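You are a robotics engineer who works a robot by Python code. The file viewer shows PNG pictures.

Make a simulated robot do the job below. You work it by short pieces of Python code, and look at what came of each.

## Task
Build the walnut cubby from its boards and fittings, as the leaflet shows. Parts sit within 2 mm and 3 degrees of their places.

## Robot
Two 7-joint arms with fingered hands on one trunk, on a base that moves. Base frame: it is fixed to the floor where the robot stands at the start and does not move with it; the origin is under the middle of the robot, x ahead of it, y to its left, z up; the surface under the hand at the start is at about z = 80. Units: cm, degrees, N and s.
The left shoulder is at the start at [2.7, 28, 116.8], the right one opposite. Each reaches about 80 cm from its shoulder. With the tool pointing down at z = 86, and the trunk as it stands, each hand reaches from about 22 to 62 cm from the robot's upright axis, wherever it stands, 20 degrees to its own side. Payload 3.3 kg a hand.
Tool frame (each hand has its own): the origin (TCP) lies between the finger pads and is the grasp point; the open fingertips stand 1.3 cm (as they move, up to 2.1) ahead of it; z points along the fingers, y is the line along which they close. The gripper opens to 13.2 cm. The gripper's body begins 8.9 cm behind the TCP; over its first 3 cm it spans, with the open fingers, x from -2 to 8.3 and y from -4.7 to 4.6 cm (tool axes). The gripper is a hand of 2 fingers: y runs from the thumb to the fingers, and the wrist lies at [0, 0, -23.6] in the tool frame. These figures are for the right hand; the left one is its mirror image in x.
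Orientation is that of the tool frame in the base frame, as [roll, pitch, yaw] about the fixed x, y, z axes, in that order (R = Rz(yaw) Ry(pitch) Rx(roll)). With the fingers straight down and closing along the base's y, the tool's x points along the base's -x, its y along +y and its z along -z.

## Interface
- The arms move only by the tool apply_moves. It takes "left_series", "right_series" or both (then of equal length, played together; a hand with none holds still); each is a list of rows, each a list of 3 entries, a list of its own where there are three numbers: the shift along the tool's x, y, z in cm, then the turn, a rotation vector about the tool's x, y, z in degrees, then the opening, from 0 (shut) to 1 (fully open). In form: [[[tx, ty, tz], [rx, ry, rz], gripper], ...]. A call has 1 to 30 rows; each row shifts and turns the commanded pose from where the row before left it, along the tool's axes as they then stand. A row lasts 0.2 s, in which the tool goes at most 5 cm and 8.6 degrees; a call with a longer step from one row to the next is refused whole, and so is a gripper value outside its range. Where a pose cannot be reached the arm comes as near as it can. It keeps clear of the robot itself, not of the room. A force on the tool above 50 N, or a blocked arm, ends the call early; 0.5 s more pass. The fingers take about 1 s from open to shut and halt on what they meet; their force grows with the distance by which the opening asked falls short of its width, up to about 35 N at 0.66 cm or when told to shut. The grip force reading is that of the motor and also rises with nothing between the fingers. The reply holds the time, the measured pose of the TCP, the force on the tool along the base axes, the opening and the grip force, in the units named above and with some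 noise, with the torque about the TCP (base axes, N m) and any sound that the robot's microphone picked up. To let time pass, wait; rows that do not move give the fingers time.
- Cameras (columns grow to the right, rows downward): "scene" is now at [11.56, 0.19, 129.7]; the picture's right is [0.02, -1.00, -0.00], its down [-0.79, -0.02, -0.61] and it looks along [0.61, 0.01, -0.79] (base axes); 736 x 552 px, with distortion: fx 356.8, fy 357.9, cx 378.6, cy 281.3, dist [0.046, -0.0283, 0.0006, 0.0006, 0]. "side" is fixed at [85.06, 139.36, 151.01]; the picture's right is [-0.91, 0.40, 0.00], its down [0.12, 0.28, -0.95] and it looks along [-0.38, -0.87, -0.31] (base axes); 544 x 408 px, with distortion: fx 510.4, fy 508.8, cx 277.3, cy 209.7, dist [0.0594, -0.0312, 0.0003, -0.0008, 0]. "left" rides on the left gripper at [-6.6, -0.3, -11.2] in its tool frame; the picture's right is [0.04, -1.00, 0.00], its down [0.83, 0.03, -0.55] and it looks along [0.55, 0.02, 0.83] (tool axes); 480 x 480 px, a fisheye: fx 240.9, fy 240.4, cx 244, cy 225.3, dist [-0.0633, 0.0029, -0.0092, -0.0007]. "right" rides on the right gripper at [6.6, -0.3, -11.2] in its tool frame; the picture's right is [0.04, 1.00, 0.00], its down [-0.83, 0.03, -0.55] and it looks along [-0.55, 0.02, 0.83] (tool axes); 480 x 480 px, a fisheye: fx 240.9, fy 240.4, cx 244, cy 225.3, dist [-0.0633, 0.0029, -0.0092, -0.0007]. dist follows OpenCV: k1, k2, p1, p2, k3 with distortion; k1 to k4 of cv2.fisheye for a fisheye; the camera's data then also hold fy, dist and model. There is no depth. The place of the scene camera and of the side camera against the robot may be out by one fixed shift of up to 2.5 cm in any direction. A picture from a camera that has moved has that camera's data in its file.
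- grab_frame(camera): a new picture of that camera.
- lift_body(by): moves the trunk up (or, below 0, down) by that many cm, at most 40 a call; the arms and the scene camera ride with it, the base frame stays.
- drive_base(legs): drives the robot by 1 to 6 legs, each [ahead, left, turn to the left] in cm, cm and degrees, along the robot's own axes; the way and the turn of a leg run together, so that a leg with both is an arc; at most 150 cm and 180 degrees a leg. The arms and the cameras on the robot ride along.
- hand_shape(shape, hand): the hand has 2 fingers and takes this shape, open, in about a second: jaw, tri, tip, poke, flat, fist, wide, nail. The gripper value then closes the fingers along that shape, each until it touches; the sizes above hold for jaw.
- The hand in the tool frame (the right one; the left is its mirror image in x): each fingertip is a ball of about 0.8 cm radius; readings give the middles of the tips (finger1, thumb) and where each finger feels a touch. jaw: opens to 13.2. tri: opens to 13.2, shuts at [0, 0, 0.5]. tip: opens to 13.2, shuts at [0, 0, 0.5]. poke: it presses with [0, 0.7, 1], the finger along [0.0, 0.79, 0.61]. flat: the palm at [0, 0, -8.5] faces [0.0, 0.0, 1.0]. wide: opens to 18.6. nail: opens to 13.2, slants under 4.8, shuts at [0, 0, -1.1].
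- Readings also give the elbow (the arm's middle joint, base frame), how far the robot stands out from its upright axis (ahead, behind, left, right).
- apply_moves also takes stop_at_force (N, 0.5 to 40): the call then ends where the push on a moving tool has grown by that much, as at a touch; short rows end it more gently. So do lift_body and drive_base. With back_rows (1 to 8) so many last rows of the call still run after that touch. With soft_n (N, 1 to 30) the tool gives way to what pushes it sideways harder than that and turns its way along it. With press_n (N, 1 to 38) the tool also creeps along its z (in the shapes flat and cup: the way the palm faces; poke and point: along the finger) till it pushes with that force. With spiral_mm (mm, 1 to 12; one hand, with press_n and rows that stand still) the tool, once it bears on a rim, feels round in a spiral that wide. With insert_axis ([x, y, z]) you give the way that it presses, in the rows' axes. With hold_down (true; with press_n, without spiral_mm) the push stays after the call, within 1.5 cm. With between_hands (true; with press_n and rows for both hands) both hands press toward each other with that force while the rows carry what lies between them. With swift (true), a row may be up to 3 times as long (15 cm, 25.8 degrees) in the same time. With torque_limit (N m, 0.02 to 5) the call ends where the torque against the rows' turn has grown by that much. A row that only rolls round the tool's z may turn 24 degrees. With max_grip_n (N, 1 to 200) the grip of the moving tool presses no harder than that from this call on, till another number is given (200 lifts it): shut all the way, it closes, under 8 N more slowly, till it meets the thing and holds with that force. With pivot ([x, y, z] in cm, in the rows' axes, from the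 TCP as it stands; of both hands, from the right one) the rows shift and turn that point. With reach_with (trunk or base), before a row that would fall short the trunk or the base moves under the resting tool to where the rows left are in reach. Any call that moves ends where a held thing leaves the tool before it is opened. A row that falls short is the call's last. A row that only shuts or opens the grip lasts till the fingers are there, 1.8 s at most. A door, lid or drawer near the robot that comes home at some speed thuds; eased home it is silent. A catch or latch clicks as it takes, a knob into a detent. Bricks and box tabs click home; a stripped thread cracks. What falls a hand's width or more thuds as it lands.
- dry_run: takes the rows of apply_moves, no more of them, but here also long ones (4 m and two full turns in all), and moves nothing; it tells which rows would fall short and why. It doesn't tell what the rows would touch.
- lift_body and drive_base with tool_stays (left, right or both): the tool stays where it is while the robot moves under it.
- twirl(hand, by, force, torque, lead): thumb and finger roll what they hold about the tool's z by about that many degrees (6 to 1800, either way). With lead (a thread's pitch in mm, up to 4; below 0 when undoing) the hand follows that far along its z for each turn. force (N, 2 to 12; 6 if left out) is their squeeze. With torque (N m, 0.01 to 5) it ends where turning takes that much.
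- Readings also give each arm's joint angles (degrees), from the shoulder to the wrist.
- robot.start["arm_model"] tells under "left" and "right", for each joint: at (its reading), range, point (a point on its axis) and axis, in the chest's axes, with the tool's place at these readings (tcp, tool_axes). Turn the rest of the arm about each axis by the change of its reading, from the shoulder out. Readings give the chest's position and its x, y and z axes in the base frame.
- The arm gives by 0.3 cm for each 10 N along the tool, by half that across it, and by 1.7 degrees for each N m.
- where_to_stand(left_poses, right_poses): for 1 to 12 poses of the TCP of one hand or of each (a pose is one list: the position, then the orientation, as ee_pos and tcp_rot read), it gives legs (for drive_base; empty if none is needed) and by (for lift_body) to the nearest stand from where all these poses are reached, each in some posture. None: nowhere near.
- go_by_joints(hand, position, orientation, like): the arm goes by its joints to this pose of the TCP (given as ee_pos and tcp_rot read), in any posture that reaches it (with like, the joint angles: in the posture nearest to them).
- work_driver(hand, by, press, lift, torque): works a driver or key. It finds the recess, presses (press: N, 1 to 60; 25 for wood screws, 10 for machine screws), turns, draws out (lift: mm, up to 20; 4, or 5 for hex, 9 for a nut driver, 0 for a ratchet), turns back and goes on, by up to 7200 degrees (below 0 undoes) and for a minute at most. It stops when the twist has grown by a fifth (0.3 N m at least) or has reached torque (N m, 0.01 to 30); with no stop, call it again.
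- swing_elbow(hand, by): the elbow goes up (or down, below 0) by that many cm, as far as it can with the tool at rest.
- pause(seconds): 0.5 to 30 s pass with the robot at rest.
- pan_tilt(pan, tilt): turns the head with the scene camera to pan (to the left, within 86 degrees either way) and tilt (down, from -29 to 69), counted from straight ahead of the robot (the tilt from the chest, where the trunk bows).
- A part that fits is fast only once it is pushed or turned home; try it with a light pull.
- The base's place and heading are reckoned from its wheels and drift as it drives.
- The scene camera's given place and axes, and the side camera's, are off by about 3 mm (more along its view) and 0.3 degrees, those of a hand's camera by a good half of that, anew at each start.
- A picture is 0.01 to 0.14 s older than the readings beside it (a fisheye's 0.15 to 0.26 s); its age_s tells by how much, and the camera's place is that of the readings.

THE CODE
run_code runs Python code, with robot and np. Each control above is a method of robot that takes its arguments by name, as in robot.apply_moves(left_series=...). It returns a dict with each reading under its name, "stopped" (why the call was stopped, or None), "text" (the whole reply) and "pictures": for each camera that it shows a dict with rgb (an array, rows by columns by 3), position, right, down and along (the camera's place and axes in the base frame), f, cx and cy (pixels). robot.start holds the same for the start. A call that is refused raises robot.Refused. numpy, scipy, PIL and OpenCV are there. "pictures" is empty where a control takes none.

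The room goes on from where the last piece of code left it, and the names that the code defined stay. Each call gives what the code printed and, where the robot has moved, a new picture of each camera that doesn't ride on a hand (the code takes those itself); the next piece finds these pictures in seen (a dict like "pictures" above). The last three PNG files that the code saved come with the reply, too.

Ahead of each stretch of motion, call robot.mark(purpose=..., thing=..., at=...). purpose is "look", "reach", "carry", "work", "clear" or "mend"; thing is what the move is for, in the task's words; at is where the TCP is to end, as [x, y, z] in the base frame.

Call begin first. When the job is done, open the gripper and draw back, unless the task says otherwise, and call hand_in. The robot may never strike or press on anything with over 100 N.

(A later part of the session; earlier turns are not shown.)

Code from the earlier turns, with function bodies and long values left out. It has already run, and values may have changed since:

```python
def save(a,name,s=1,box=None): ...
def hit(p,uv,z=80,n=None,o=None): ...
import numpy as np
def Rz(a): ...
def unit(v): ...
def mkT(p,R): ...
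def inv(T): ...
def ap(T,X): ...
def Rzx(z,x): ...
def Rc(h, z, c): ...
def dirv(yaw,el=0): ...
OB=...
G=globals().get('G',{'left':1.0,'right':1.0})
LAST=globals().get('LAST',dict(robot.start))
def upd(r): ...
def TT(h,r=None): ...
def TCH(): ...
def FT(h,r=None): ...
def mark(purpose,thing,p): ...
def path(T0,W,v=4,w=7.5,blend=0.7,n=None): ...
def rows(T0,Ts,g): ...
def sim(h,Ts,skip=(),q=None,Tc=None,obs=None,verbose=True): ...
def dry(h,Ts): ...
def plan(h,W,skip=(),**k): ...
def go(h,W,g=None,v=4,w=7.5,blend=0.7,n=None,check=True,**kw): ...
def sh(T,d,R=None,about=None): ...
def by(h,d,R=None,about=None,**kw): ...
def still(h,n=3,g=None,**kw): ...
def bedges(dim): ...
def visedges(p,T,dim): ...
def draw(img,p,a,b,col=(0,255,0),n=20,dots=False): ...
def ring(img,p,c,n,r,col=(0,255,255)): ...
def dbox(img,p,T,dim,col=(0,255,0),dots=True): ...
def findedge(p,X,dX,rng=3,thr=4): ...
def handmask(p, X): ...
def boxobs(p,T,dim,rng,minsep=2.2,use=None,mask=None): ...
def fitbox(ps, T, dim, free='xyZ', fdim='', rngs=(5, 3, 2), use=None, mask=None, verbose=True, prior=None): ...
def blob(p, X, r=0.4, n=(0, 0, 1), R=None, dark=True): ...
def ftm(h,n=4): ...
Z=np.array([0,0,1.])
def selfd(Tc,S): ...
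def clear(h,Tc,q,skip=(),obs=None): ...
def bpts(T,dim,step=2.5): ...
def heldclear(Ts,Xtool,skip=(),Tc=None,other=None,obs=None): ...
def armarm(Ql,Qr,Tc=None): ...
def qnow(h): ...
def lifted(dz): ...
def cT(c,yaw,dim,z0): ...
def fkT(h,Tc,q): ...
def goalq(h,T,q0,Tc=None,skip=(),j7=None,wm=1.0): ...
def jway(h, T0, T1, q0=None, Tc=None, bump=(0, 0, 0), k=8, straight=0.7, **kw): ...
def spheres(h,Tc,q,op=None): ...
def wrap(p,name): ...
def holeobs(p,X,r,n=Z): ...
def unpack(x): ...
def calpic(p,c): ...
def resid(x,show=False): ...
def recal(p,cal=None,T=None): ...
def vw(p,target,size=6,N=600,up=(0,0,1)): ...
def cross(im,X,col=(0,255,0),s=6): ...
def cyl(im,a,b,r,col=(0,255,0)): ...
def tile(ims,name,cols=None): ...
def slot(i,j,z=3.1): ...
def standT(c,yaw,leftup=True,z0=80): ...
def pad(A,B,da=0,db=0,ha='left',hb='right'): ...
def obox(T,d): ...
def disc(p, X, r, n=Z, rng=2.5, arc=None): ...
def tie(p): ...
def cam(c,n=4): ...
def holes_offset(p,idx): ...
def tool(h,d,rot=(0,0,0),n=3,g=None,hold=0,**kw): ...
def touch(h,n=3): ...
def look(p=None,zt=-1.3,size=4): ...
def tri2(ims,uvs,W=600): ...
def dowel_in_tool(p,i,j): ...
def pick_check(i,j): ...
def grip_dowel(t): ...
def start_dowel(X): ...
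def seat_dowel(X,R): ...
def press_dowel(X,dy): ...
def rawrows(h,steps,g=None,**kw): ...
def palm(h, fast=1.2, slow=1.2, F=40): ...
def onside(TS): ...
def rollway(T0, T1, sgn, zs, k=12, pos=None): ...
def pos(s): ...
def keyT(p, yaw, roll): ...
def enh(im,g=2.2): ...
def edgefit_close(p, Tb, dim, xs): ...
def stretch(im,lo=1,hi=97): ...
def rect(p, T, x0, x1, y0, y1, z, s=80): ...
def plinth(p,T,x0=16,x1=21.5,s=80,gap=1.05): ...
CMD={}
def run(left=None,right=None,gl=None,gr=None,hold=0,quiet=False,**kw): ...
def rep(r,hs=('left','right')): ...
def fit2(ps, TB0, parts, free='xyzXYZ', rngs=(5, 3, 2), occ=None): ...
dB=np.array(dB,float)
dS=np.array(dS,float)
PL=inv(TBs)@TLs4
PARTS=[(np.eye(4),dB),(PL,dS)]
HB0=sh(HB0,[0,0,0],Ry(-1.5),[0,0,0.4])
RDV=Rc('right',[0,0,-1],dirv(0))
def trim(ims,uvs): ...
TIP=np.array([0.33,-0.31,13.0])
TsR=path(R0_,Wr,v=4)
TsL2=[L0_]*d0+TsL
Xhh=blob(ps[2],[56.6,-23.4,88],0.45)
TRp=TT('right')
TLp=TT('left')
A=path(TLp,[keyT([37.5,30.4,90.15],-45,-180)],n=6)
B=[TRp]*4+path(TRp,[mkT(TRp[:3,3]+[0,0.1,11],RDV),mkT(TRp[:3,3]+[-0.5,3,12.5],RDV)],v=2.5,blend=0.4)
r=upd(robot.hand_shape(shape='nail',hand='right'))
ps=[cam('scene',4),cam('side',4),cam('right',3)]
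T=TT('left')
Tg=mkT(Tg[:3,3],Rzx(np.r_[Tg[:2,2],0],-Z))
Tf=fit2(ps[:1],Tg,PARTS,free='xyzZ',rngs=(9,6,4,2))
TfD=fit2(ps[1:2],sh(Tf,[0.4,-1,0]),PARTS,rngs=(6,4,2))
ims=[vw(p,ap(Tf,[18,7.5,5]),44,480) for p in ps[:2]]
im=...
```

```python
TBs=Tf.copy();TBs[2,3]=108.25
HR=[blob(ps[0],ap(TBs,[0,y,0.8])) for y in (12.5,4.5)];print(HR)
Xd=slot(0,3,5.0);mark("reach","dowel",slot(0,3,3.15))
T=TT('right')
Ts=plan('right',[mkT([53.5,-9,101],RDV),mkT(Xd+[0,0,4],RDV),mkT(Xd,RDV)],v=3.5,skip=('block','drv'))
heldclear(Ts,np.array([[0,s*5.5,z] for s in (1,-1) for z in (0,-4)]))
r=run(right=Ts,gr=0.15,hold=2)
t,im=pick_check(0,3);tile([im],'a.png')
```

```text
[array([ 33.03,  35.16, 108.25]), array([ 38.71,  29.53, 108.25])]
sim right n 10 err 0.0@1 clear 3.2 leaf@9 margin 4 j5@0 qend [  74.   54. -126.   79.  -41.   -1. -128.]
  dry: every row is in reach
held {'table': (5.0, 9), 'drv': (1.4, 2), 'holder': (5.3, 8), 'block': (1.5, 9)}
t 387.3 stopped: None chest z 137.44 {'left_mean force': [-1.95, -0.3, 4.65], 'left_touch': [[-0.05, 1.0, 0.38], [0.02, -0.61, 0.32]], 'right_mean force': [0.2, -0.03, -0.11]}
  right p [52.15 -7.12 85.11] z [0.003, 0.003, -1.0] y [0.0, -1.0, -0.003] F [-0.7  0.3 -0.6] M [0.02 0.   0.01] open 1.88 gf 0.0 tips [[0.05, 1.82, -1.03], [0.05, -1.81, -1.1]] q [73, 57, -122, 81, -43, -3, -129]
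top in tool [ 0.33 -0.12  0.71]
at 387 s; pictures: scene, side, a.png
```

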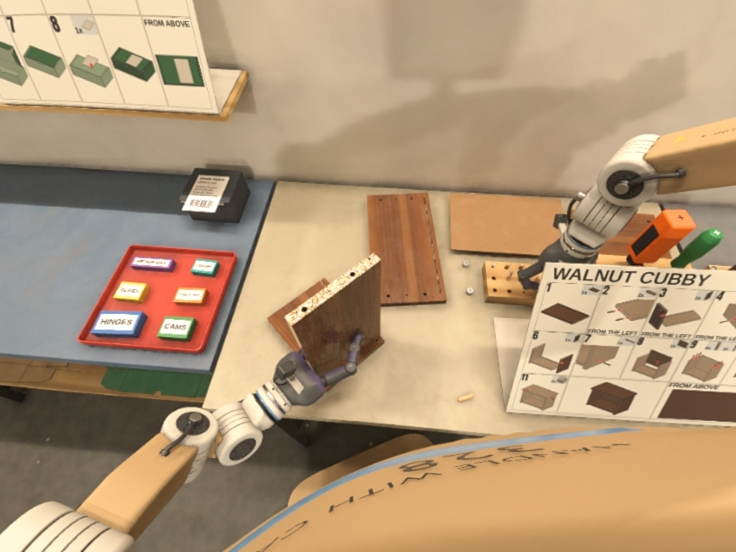

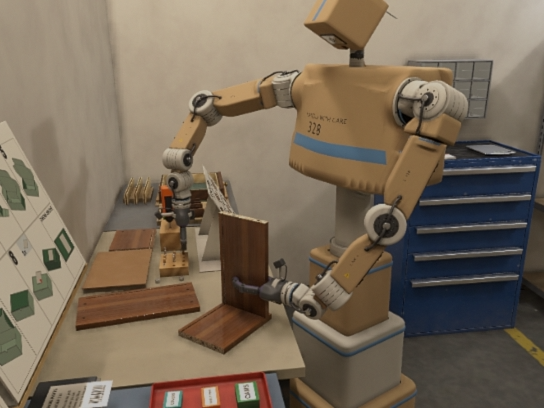

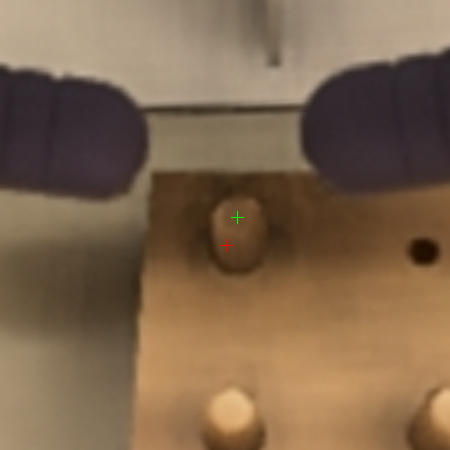

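```python
T=TT('right')
r=go('right',[T@mkT([t[0]-0.04,t[1],0.6],np.eye(3)),T@mkT([t[0]-0.04,t[1],1.92],np.eye(3))],v=0.8,hold=2,blend=0.3,check=False,quiet=True)
t,im=pick_check(0,3);tile([im],'a.png');print(TT('right')[:3,3],FT('right')[0])
```

```text
top in tool [-0.18  0.05 -1.15]
[52.38 -7.11 83.25] [-0.59 -0.13  0.2 ]
at 389 s; pictures: scene, side, a.png
```

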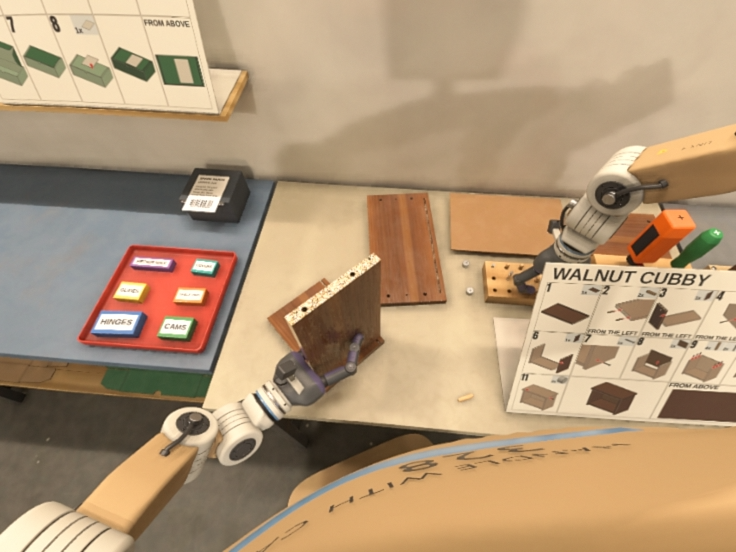

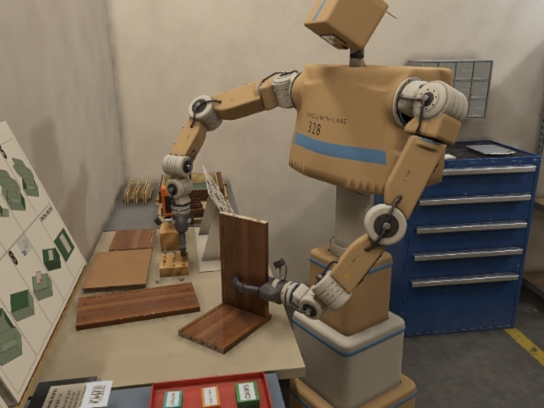

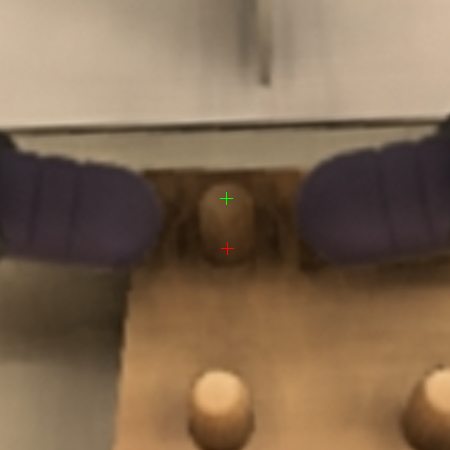

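```python
r=grip_dowel(np.array([-0.1,0.05,0]))
T=TT('right');RP=Rc('right',[0,0,-1],dirv(-45));Xh_=HR[0]
W=[sh(T,[0,0,3.5]),mkT([52.5,-5,93],RDV),mkT([50,12,110],Rc('right',[0,0,-1],dirv(-20))),mkT([40,28,114],RP),mkT(Xh_+[0,0,4.5],RP),mkT(Xh_+[0,0,2.5],RP)]
Ts=path(T,[sh(T,[0,0,2.4])],v=0.8)+path(sh(T,[0,0,2.4]),W[1:],v=4)
Q,_,_=sim('right',Ts,skip=('block',));heldclear(Ts,np.array([[0,0,1.8],[0,5,0],[0,-5,0]]),obs={'b':obox(TBs,dB),'leaf':OB['leaf']});print(dry('right',Ts).split('\n')[0])
```

```text
touch [[0.02, 0.27, -1.03], [0.03, -0.3, -1.06]] 0.42 9.8
sim right n 23 err 0.0@0 clear 2.8 leaf@0 margin 1 j5@14 qend [104. -10. -98.  86. -81.  14. -14.]
held {'b': (0.7, 22), 'leaf': (5.3, 12)}
every row is in reach
at 391 s; pictures: scene, side
```

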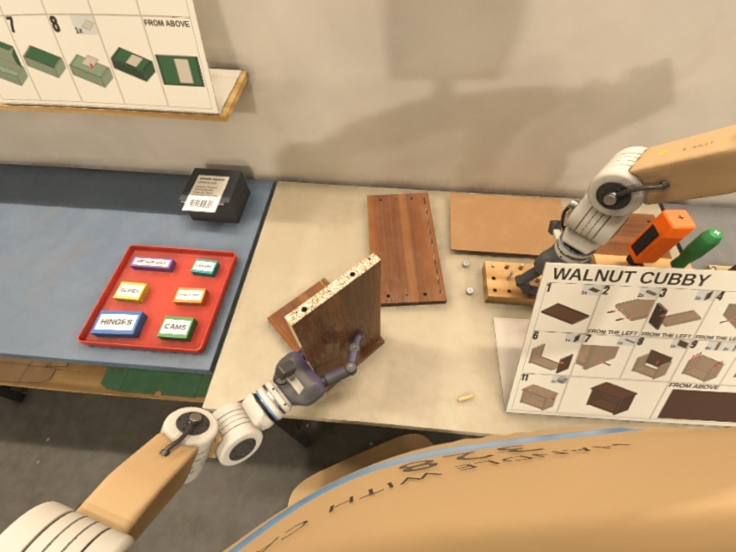

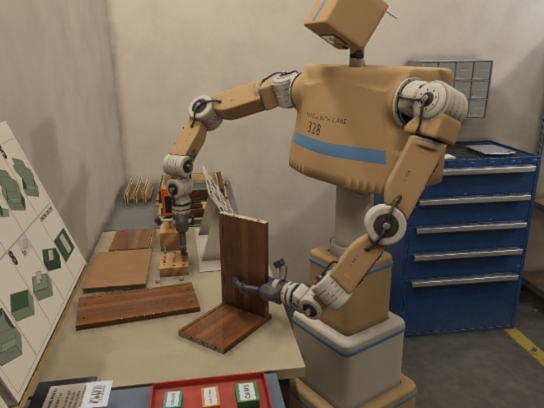

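```python
mark("carry","dowel",Xh_+[0,0,2.5])
r=run(right=Ts,hold=3)
def hover_view(X,zt=1.7,size=(4,5),up=None):
    q=cam('right',5);s=cam('scene',5);T=TT('right')
    ims=[vw(q,X+0.7*Z,size[0],600,up=-T[:3,0] if up is None else up),vw(s,X+0.7*Z,size[1],600)]
    for im in ims: cross(im,ap(T,[0,0,zt]),s=4);cross(im,X,(255,0,0),4)
    return ims
ims=hover_view(Xh_);tile(ims,'a.png')
```

```text
t 397.6 stopped: None chest z 137.37 {'left_mean force': [-0.26, -1.8, 3.23], 'left_touch': [[0.03, 0.97, 0.35], [-0.05, -0.64, 0.39]], 'right_mean force': [0.13, -0.06, 0.16], 'right_touch': [[-0.02, 0.32, -1.04], [0.03, -0.48, -1.05]]}
  right p [ 32.81  35.12 110.87] z [0.0, 0.0, -1.0] y [-0.707, -0.707, -0.0] F [-0.2  0.2 -0.5] M [0.02 0.01 0.  ] open 0.4 gf 9.8 tips [[0.05, 0.95, -1.17], [0.02, -1.05, -1.2]] q [113, -10, -108, 92, -66, 21, -7]
at 398 s; pictures: scene, side, a.png
```

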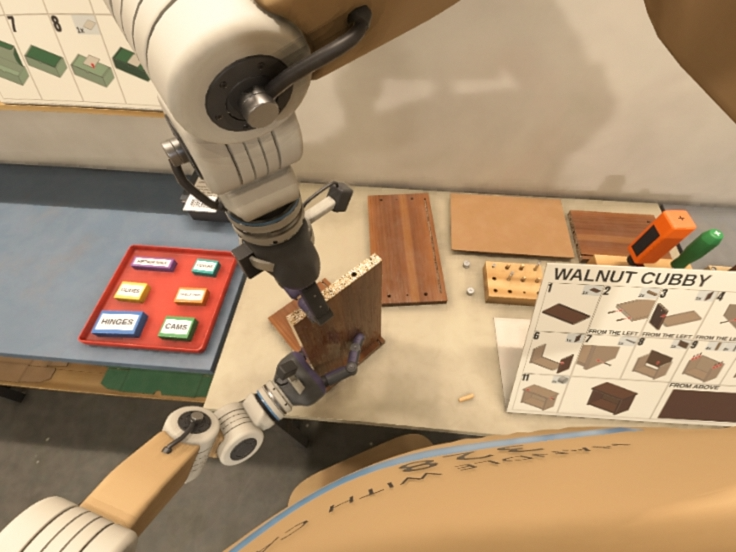

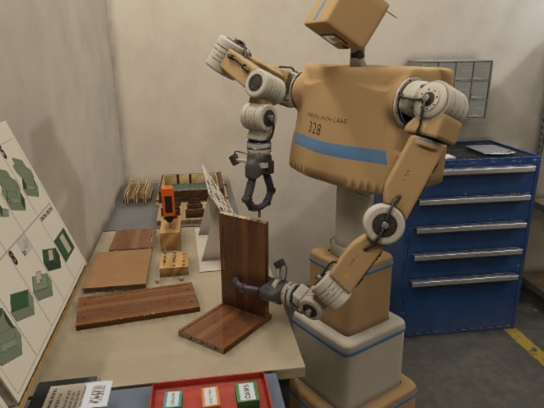

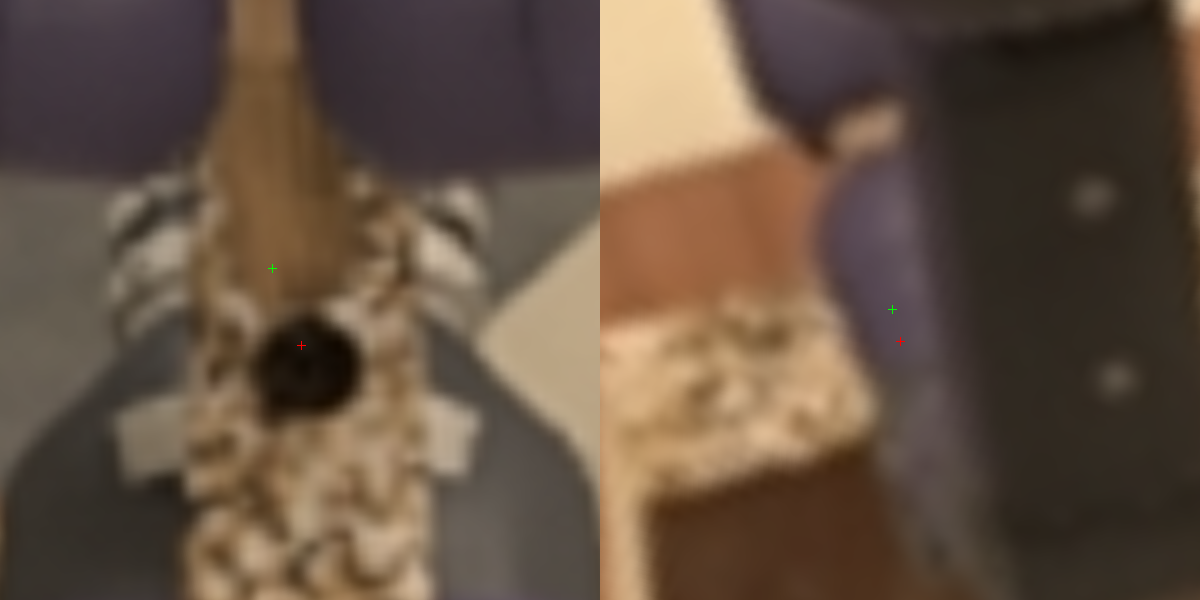

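```python
T=TT('right')
Xhole=hit(ims[0],(307,366),108.25);Xtip=hit(ims[0],(292,261),T[2,3]-1.8);d=Xhole-Xtip;print(Xhole,Xtip,d,ap(inv(T),Xtip));DT=ap(inv(T),Xtip)
r=by('right',[d[0],d[1],d[2]+0.2],n=2,hold=2,check=False,quiet=True)
q=cam('right',6);T=TT('right');im=vw(q,Xhole+0.5*Z,3,700,up=-T[:3,0]);ring(im['rgb'],im,Xhole,Z,0.4);ring(im['rgb'],im,ap(T,DT),Z,0.33,(0,255,0));tile([im],'a.png');print(ap(T,DT)-Xhole)
```

```text
[ 33.17  35.08 108.25] [ 32.83  35.29 109.07] [ 0.34 -0.21 -0.82] [-0.1  -0.13  1.8 ]
[0.03 0.1  0.01]
at 399 s; pictures: scene, side, a.png
```

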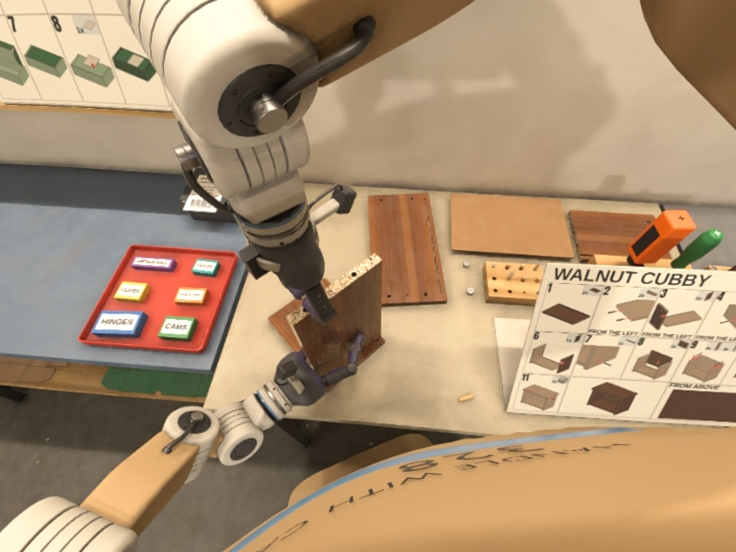

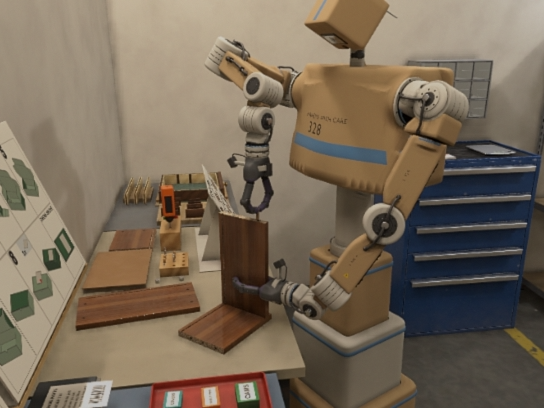

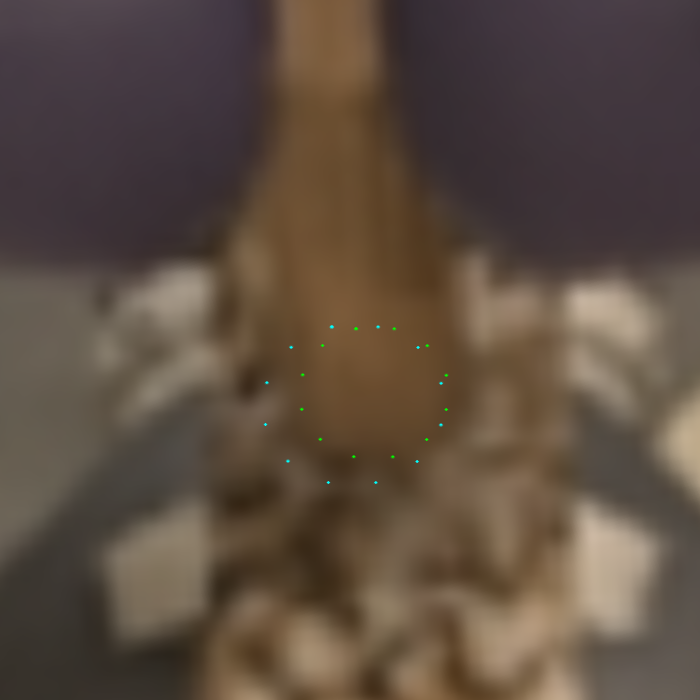

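```python
w=start_dowel(Xhole)
q=cam('right',3);T=TT('right');tile([vw(q,Xhole+0.5*Z,4,500,up=-T[:3,0])],'a.png');print(T[:3,3],LAST['right_opening'])
```

```text
went 1.2 [-0.2  0.5  5.7] None [[0.18, 0.26, -0.87], [0.13, -0.54, -0.87]]
[ 33.14  34.95 108.86] 0.52
at 401 s; pictures: scene, side, a.png
```

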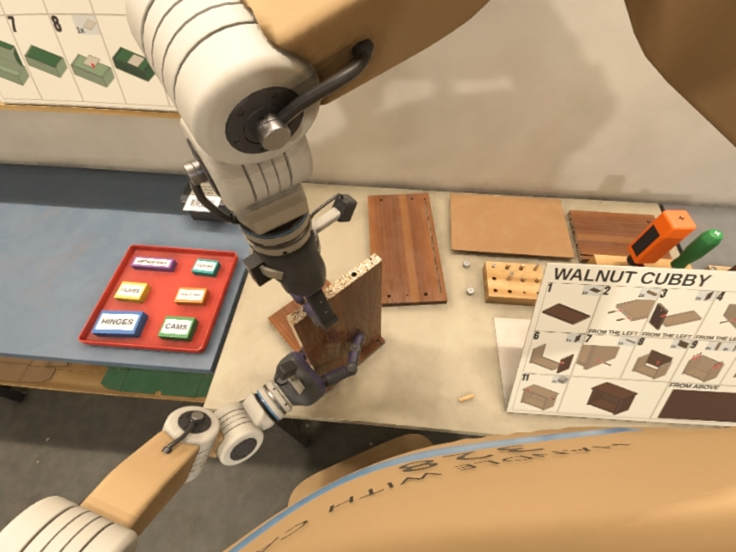

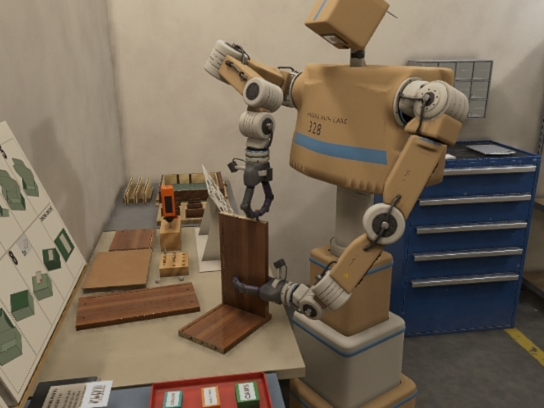

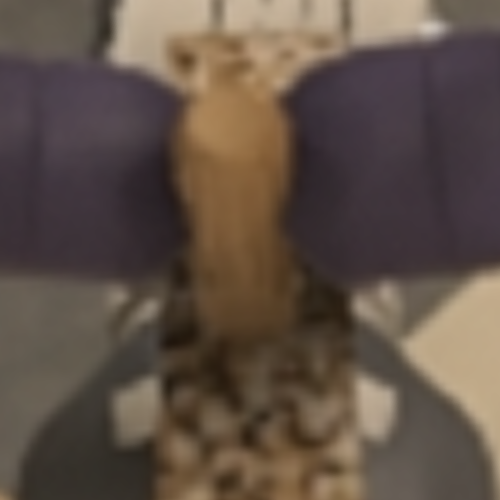

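```python
im=vw(q,Xhole+0.5*Z,4,500,up=-T[:3,0])
for z in (110,110.3,110.6,110.9): print(z,(hit(im,(232,118),z)-Xhole).round(2))
def palm_dowel(X,R,top,F=40):
    T=TT('right');mark("work","dowel",X+[0,0,1.05-9.1])
    CMD['right']=sh(T,[0,0,-FT('right')[0][2]*0.03])
    Ts=[sh(T,[0,0,0.1])]*3+path(sh(T,[0,0,0.1]),[mkT([X[0],X[1],top-9.1+0.6],R)],v=1.8)
    r=run(right=Ts,gr=0.75,max_grip_n=200,quiet=True)
    need=TT('right')[2,3]-(X[2]+1.05-9.1)+1.25
    r=palm('right',fast=need-0.6,slow=1.3,F=F);print('proud',round(TT('right')[2,3]+9.1-X[2],2))
palm_dowel(Xhole,RP,110.6)
```

```text
110 [-0.37  0.21  1.75]
110.3 [-0.21  0.07  2.05]
110.6 [-0.05 -0.07  2.35]
110.9 [ 0.1  -0.21  2.65]
went 2.21 p [33.26 35.17 99.73] F [-1.9 -2.1 35.8] [ 0.25 -0.07  0.  ] None
proud 0.58
at 407 s; pictures: scene, side
```

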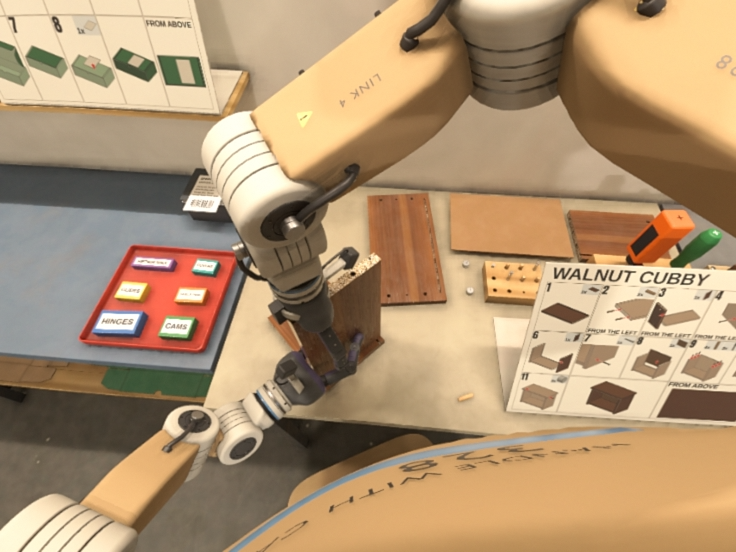

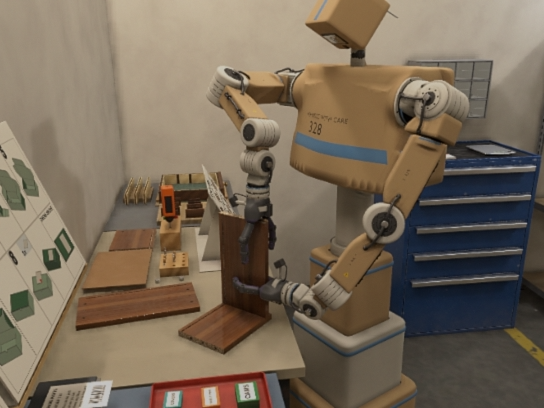

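```python
T=TT('right');q0=cam('right',3);CMD['right']=sh(T,[0,0,-1.15])
r=go('right',mkT([*T[:2,3],103],RP),v=1.5,hold=2,check=False)
q=cam('right',5);T=TT('right')
ims=[vw(p,Xhole+0.5*Z,5,600) for p in (q0,q)]
for im in ims: cyl(im,Xhole,Xhole+1.05*Z,0.4)
tile([enh(i,1.8) for i in ims],'a.png');save(q['rgb'],'b.png')
```

```text
t 408.4 stopped: None chest z 137.43 {'left_mean force': [0.0, -1.69, 3.58], 'left_touch': [[-0.02, 0.98, 0.41], [-0.04, -0.59, 0.43]], 'right_mean force': [0.1, -0.08, 0.0]}
  right p [ 33.22  34.95 102.92] z [0.001, -0.011, -1.0] y [-0.707, -0.707, 0.007] F [ 0.3  0.4 -0.7] M [-0.02 -0.03 -0.01] open 9.62 gf 0.0 tips [[-0.03, 5.69, 0.63], [0.02, -5.78, 0.5]] q [102, -13, -116, 87, -63, 13, -9]
at 408 s; pictures: scene, side, a.png, b.png
```

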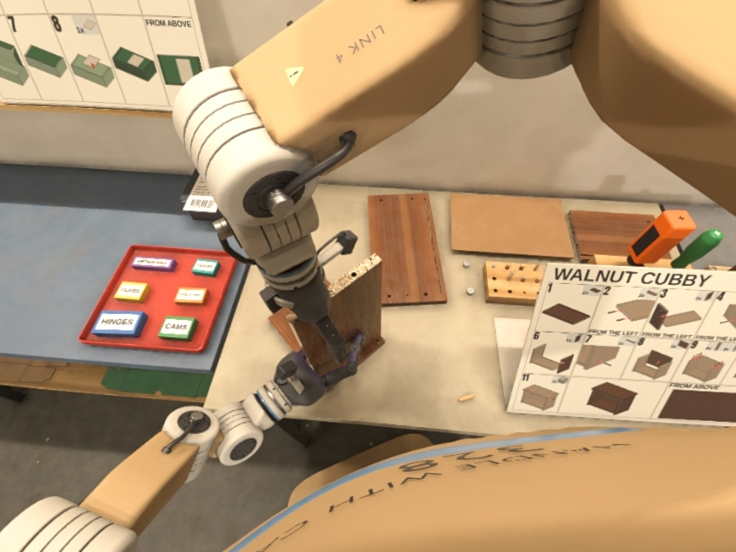

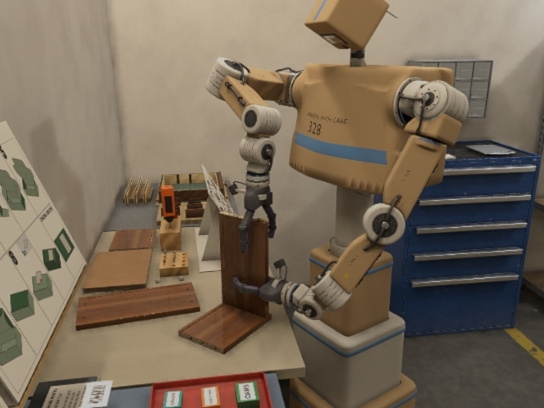

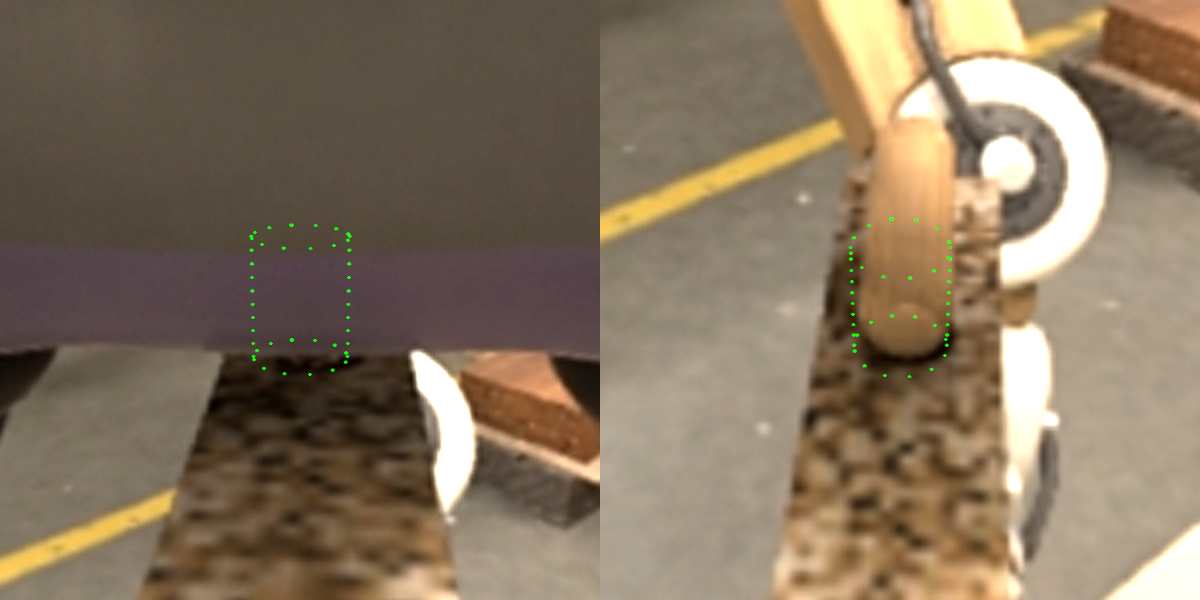

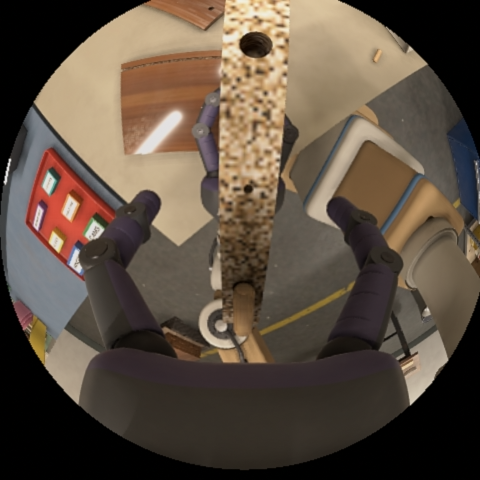

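```python
im=vw(q,Xhole+0.5*Z,5,600)
e1=hit(im,(306,330),108.7);print('near end',e1,ap(inv(TBs),e1))
for v in (125,135): e2=hit(im,(315,v),108.7);print('far end',e2,ap(inv(TBs),e2),np.linalg.norm(e2-e1))
Xpk=e1+0.6*unit(e2-e1)
mark("mend","toppled dowel",[*Xpk[:2],108.0])
T=TT('right')
Ts=path(T,[mkT([*Xpk[:2],111.2],RP)],v=2.2)
r=run(right=Ts+[Ts[-1]]*3,gr=[0.75]*(len(Ts)-2)+[0.115],hold=2)
q=cam('right',6);s=cam('scene',5);T=TT('right')
ims=[vw(q,Xpk,6,700,up=-T[:3,0]),vw(s,Xpk,7,700)]
for im in ims: cyl(im,e1,e2,0.4);cross(im,Xpk,(255,0,0))
tile(ims,'a.png')
```

```text
near end [ 33.45  34.9  108.7 ] [-0.45 12.    0.8 ]
far end [ 31.07  37.17 108.7 ] [-0.45 15.29  0.72] 3.2837109620519223
far end [ 31.22  37.03 108.7 ] [-0.45 15.08  0.73] 3.0789997970067815
t 411.1 stopped: None chest z 137.27 {'left_mean force': [-0.02, -1.62, 4.79], 'left_touch': [[0.05, 1.01, 0.39], [-0.07, -0.59, 0.4]], 'right_mean force': [-0.23, 0.0, 0.06]}
  right p [ 32.98  35.39 111.15] z [-0.007, -0.01, -1.0] y [-0.707, -0.707, 0.012] F [-0.6 -0.5 -0.5] M [ 0.01 -0.02 -0.04] open 1.9 gf 5.6 tips [[-0.03, 1.59, -1.03], [0.04, -2.01, -1.08]] q [113, -11, -108, 90, -67, 23, -8]
at 411 s; pictures: scene, side, a.png
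```

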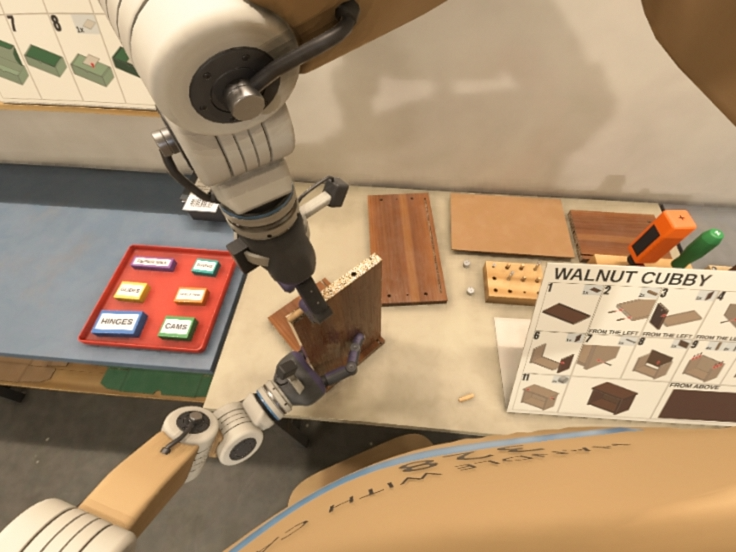

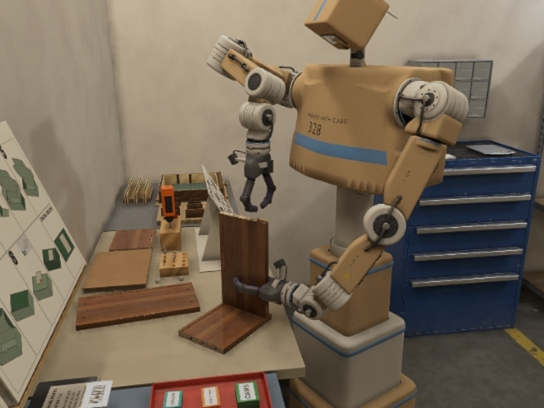

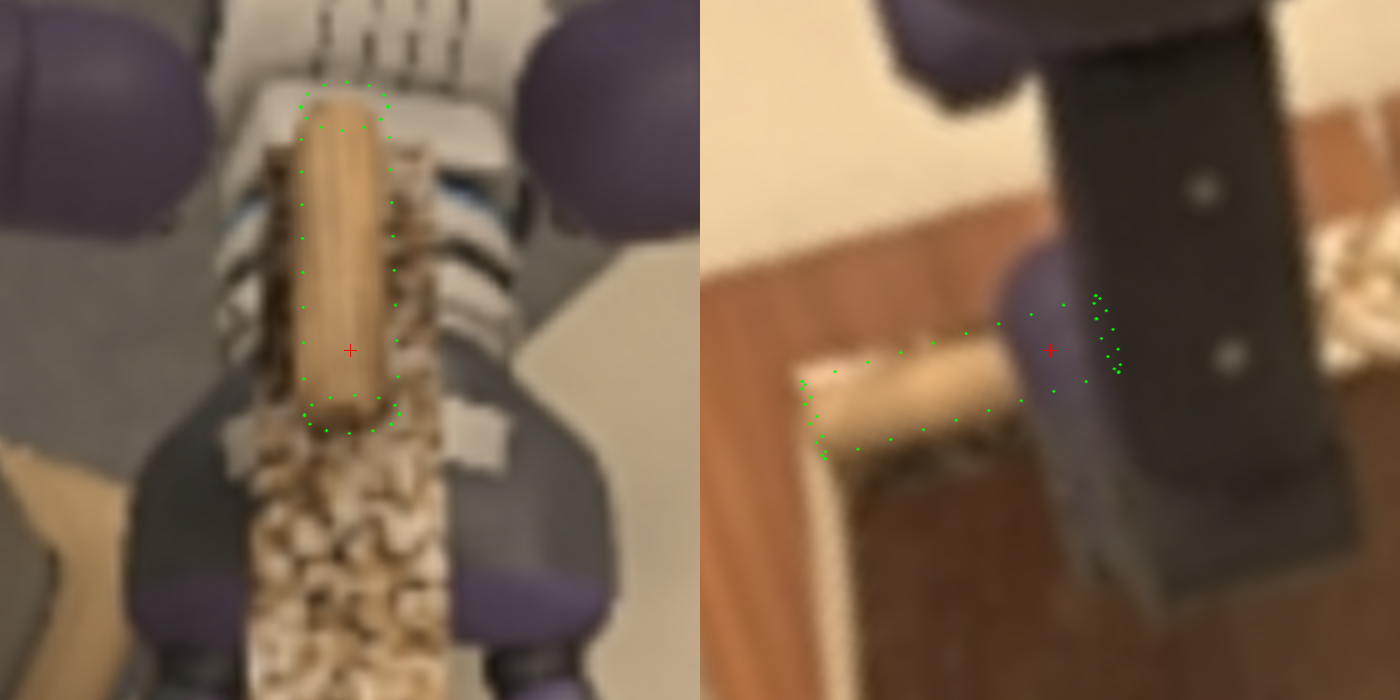

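```python
T=TT('right');Xpk2=hit(ims[0],(340,350),108.7);print(Xpk2)
r=go('right',mkT(np.r_[Xpk2[:2],108.75]+RP@[-0.03,0.04,0],RP),v=1,hold=3,check=False)
q=cam('right',6);T=TT('right')
im=vw(q,Xpk2,5,700,up=-T[:3,0]);cross(im,ap(T,[0.03,-0.04,T[2,3]-108.7]),(255,0,0));tile([im],'a.png')
```

```text
[ 32.95  35.25 108.7 ]
t 412.6 stopped: None chest z 137.27 {'left_mean force': [-0.34, -1.45, 4.8], 'left_touch': [[0.05, 0.98, 0.33], [-0.07, -0.66, 0.4]], 'right_mean force': [0.46, 0.07, -0.42]}
  right p [ 33.02  35.24 108.7 ] z [0.0, 0.0, -1.0] y [-0.708, -0.706, -0.0] F [ 0.3 -0.6  0. ] M [-0.02 -0.01 -0.03] open 1.46 gf 0.1 tips [[-0.03, 1.49, -1.02], [-0.01, -1.61, -1.13]] q [110, -11, -110, 91, -66, 19, -8]
at 413 s; pictures: scene, side, a.png
```

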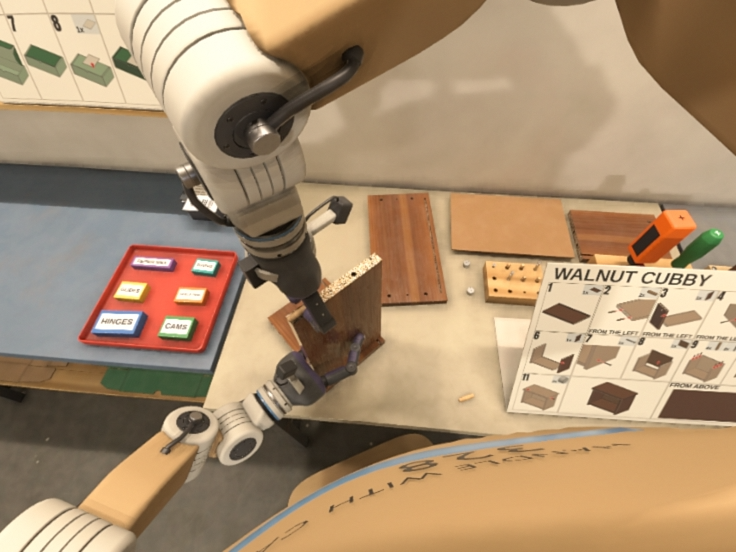

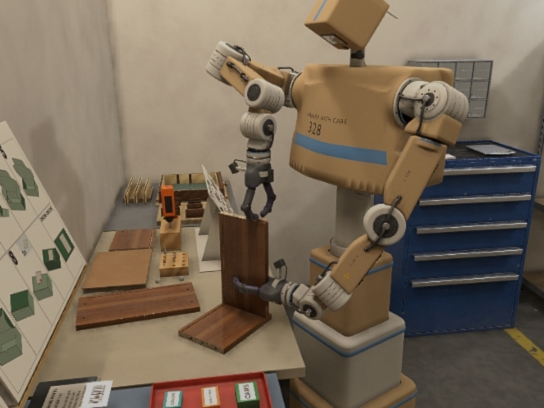

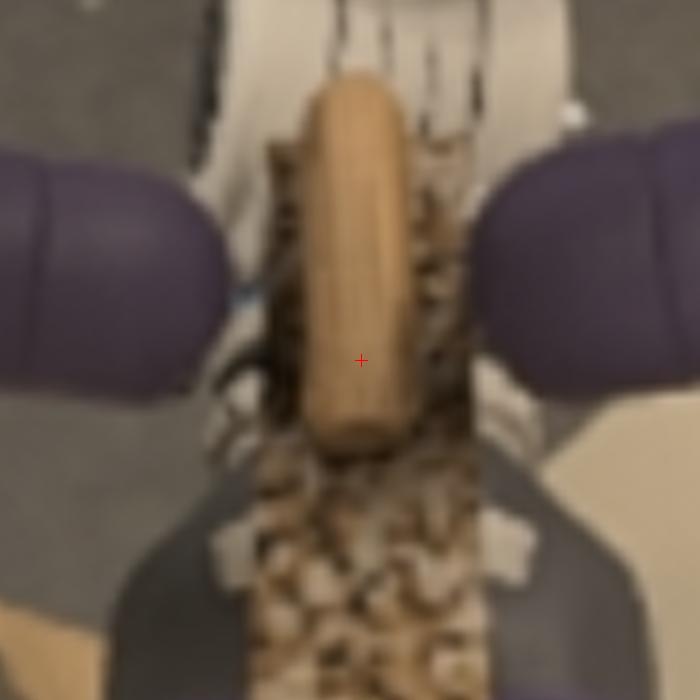

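```python
T=TT('right')
r=by('right',[0,0,107.8-T[2,3]],n=5,stop_at_force=2,check=False)
r=still('right',1,g=0,max_grip_n=5,press_n=3);r=upd(robot.pause(seconds=0.6));rep(r,'right')
q=cam('right',5);T=TT('right')
im=vw(q,Xpk2,5,700,up=-T[:3,0]);tile([im],'a.png')
```

```text
t 414.0 stopped: None chest z 137.27 {'left_touch': [[0.07, 1.05, 0.39], [0.02, -0.6, 0.4]]}
  right p [ 32.92  35.29 107.75] z [0.0, 0.0, -1.0] y [-0.708, -0.706, -0.0] F [-0.5  0.6  0.6] M [-0.01 -0.01  0.  ] open 1.46 gf 0.1 tips [[-0.03, 1.49, -1.02], [-0.01, -1.61, -1.13]] q [109, -12, -111, 90, -65, 18, -8]
t 415.2 stopped: None chest z 137.27 {'left_touch': [[-0.01, 0.99, 0.44], [-0.08, -0.61, 0.41]], 'right_touch': [[-0.08, 0.71, -0.44], [-0.05, -0.9, -0.55]]}
  right p [ 32.93  35.33 107.74] z [0.0, 0.0, -1.0] y [-0.708, -0.706, -0.0] F [-0.6  0.4  4.3] M [ 0.03 -0.    0.  ] open 1.01 gf 5.3 tips [[0.0, 1.3, -1.07], [0.02, -1.35, -1.05]] q [109, -12, -111, 90, -65, 18, -8]
t 415.9 stopped: None chest z 137.27 {'left_mean force': [-0.2, -1.14, 4.73], 'left_touch': [[-0.03, 1.0, 0.34], [-0.05, -0.54, 0.41]], 'right_mean force': [0.01, -0.28, 2.8], 'right_touch': [[-0.01, 0.74, -0.42], [-0.13, -0.95, -0.32]]}
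  right p [ 32.93  35.33 107.74] z [0.0, 0.0, -1.0] y [-0.708, -0.706, -0.0] F [0.3 0.8 2.9] M [ 0.02 -0.02  0.  ] open 1.01 gf 4.9 tips [[0.0, 1.3, -1.07], [0.02, -1.35, -1.05]] q [109, -12, -111, 90, -65, 18, -8]
at 416 s; pictures: scene, side, a.png
```

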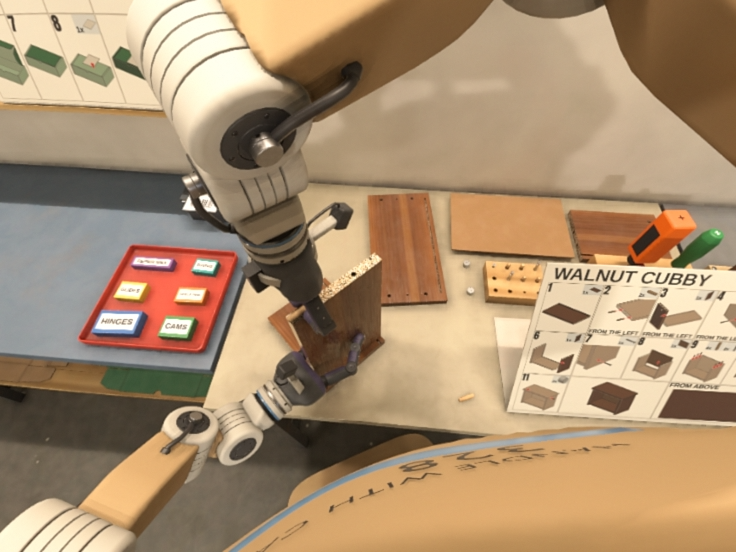

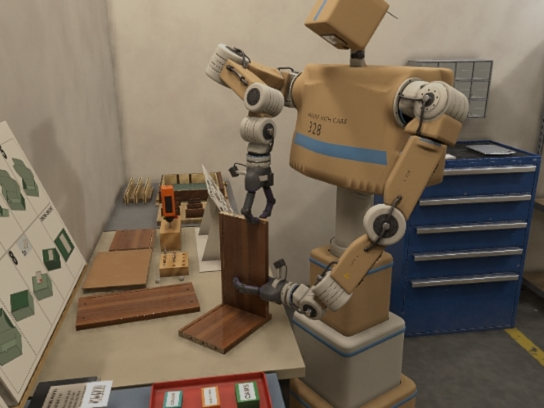

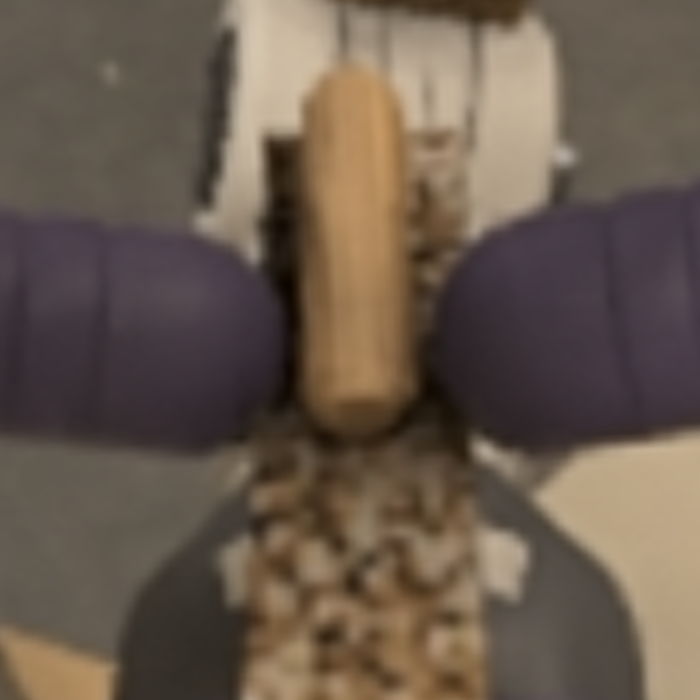

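```python
r=rawrows('right',[[0,0,-0.07],[0,0,-0.07],[0,0,0],[0,0,0]],g=0,max_grip_n=10);r=upd(robot.pause(seconds=0.5));rep(r,'right')
q=cam('right',5);T=TT('right')
im=vw(q,Xpk2,5,700,up=-T[:3,0]);tile([im],'a.png')
```

```text
t 417.6 stopped: None chest z 137.27 {'left_mean force': [-0.31, -1.19, 5.36], 'left_touch': [[-0.08, 1.01, 0.42], [0.06, -0.6, 0.39]], 'right_mean force': [-0.01, 0.27, -0.19], 'right_touch': [[-0.02, 0.72, -0.25], [0.09, -0.91, -0.32]]}
  right p [ 32.94  35.34 107.77] z [0.0, 0.0, -1.0] y [-0.708, -0.706, -0.0] F [ 0.4 -0.6 -0.4] M [ 0.03  0.02 -0.01] open 0.88 gf 9.7 tips [[-0.01, 1.26, -1.08], [0.02, -1.35, -1.05]] q [109, -12, -111, 90, -65, 18, -8]
at 418 s; pictures: scene, side, a.png
```

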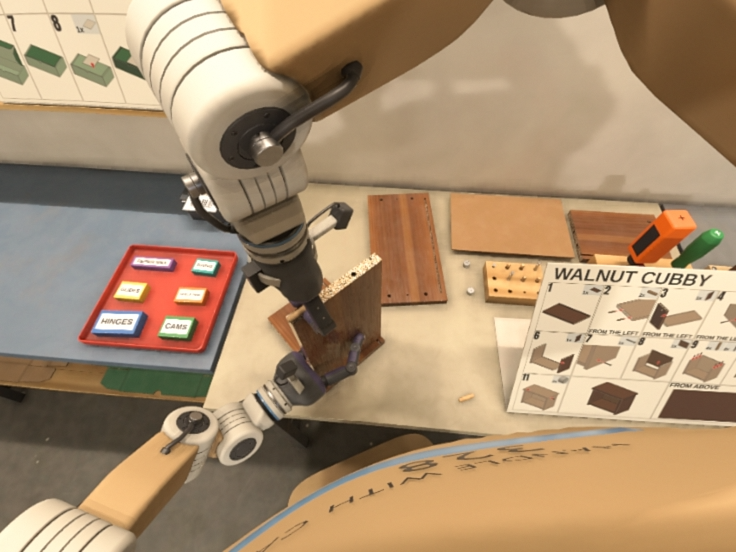

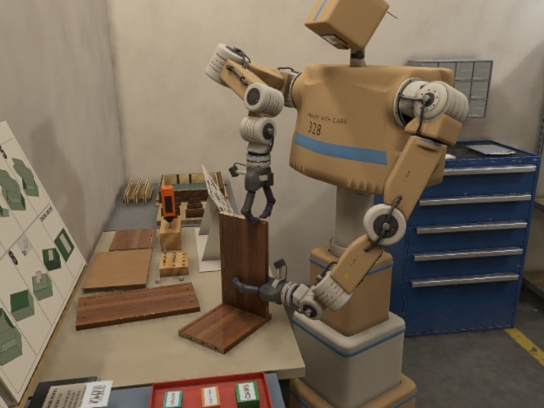

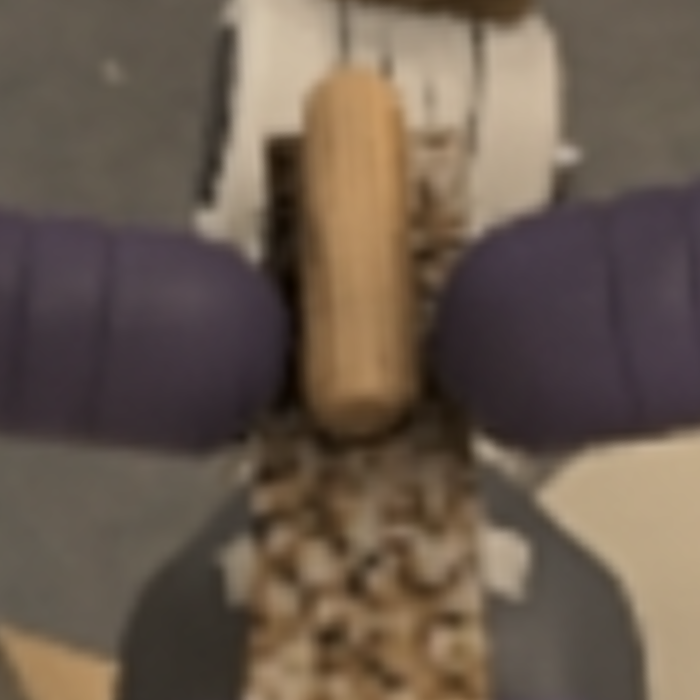

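```python
r=rawrows('right',[[0,0,0],[0,0,0],[0,0,-0.12],[0,0,-0.12],[0,0,-0.12],[0,0,0],[0,0,0]],g=0.062,max_grip_n=5);rep(r,'right')
q=cam('right',5);T=TT('right')
im=vw(q,Xpk2,5,700,up=-T[:3,0]);tile([im],'a.png')
```

```text
t 419.2 stopped: None chest z 137.27 {'left_mean force': [-0.17, -1.02, 5.6], 'left_touch': [[0.02, 0.95, 0.39], [0.08, -0.55, 0.37]], 'right_mean force': [-0.06, -0.15, 0.15]}
  right p [ 33.    35.33 108.19] z [0.0, 0.0, -1.0] y [-0.708, -0.706, -0.0] F [-0.1  0.5  0.5] M [-0.02  0.04  0.  ] open 0.85 gf 0.0 tips [[-0.01, 1.13, -1.04], [0.01, -1.36, -1.0]] q [109, -11, -110, 90, -66, 18, -8]
at 419 s; pictures: scene, side, a.png
```

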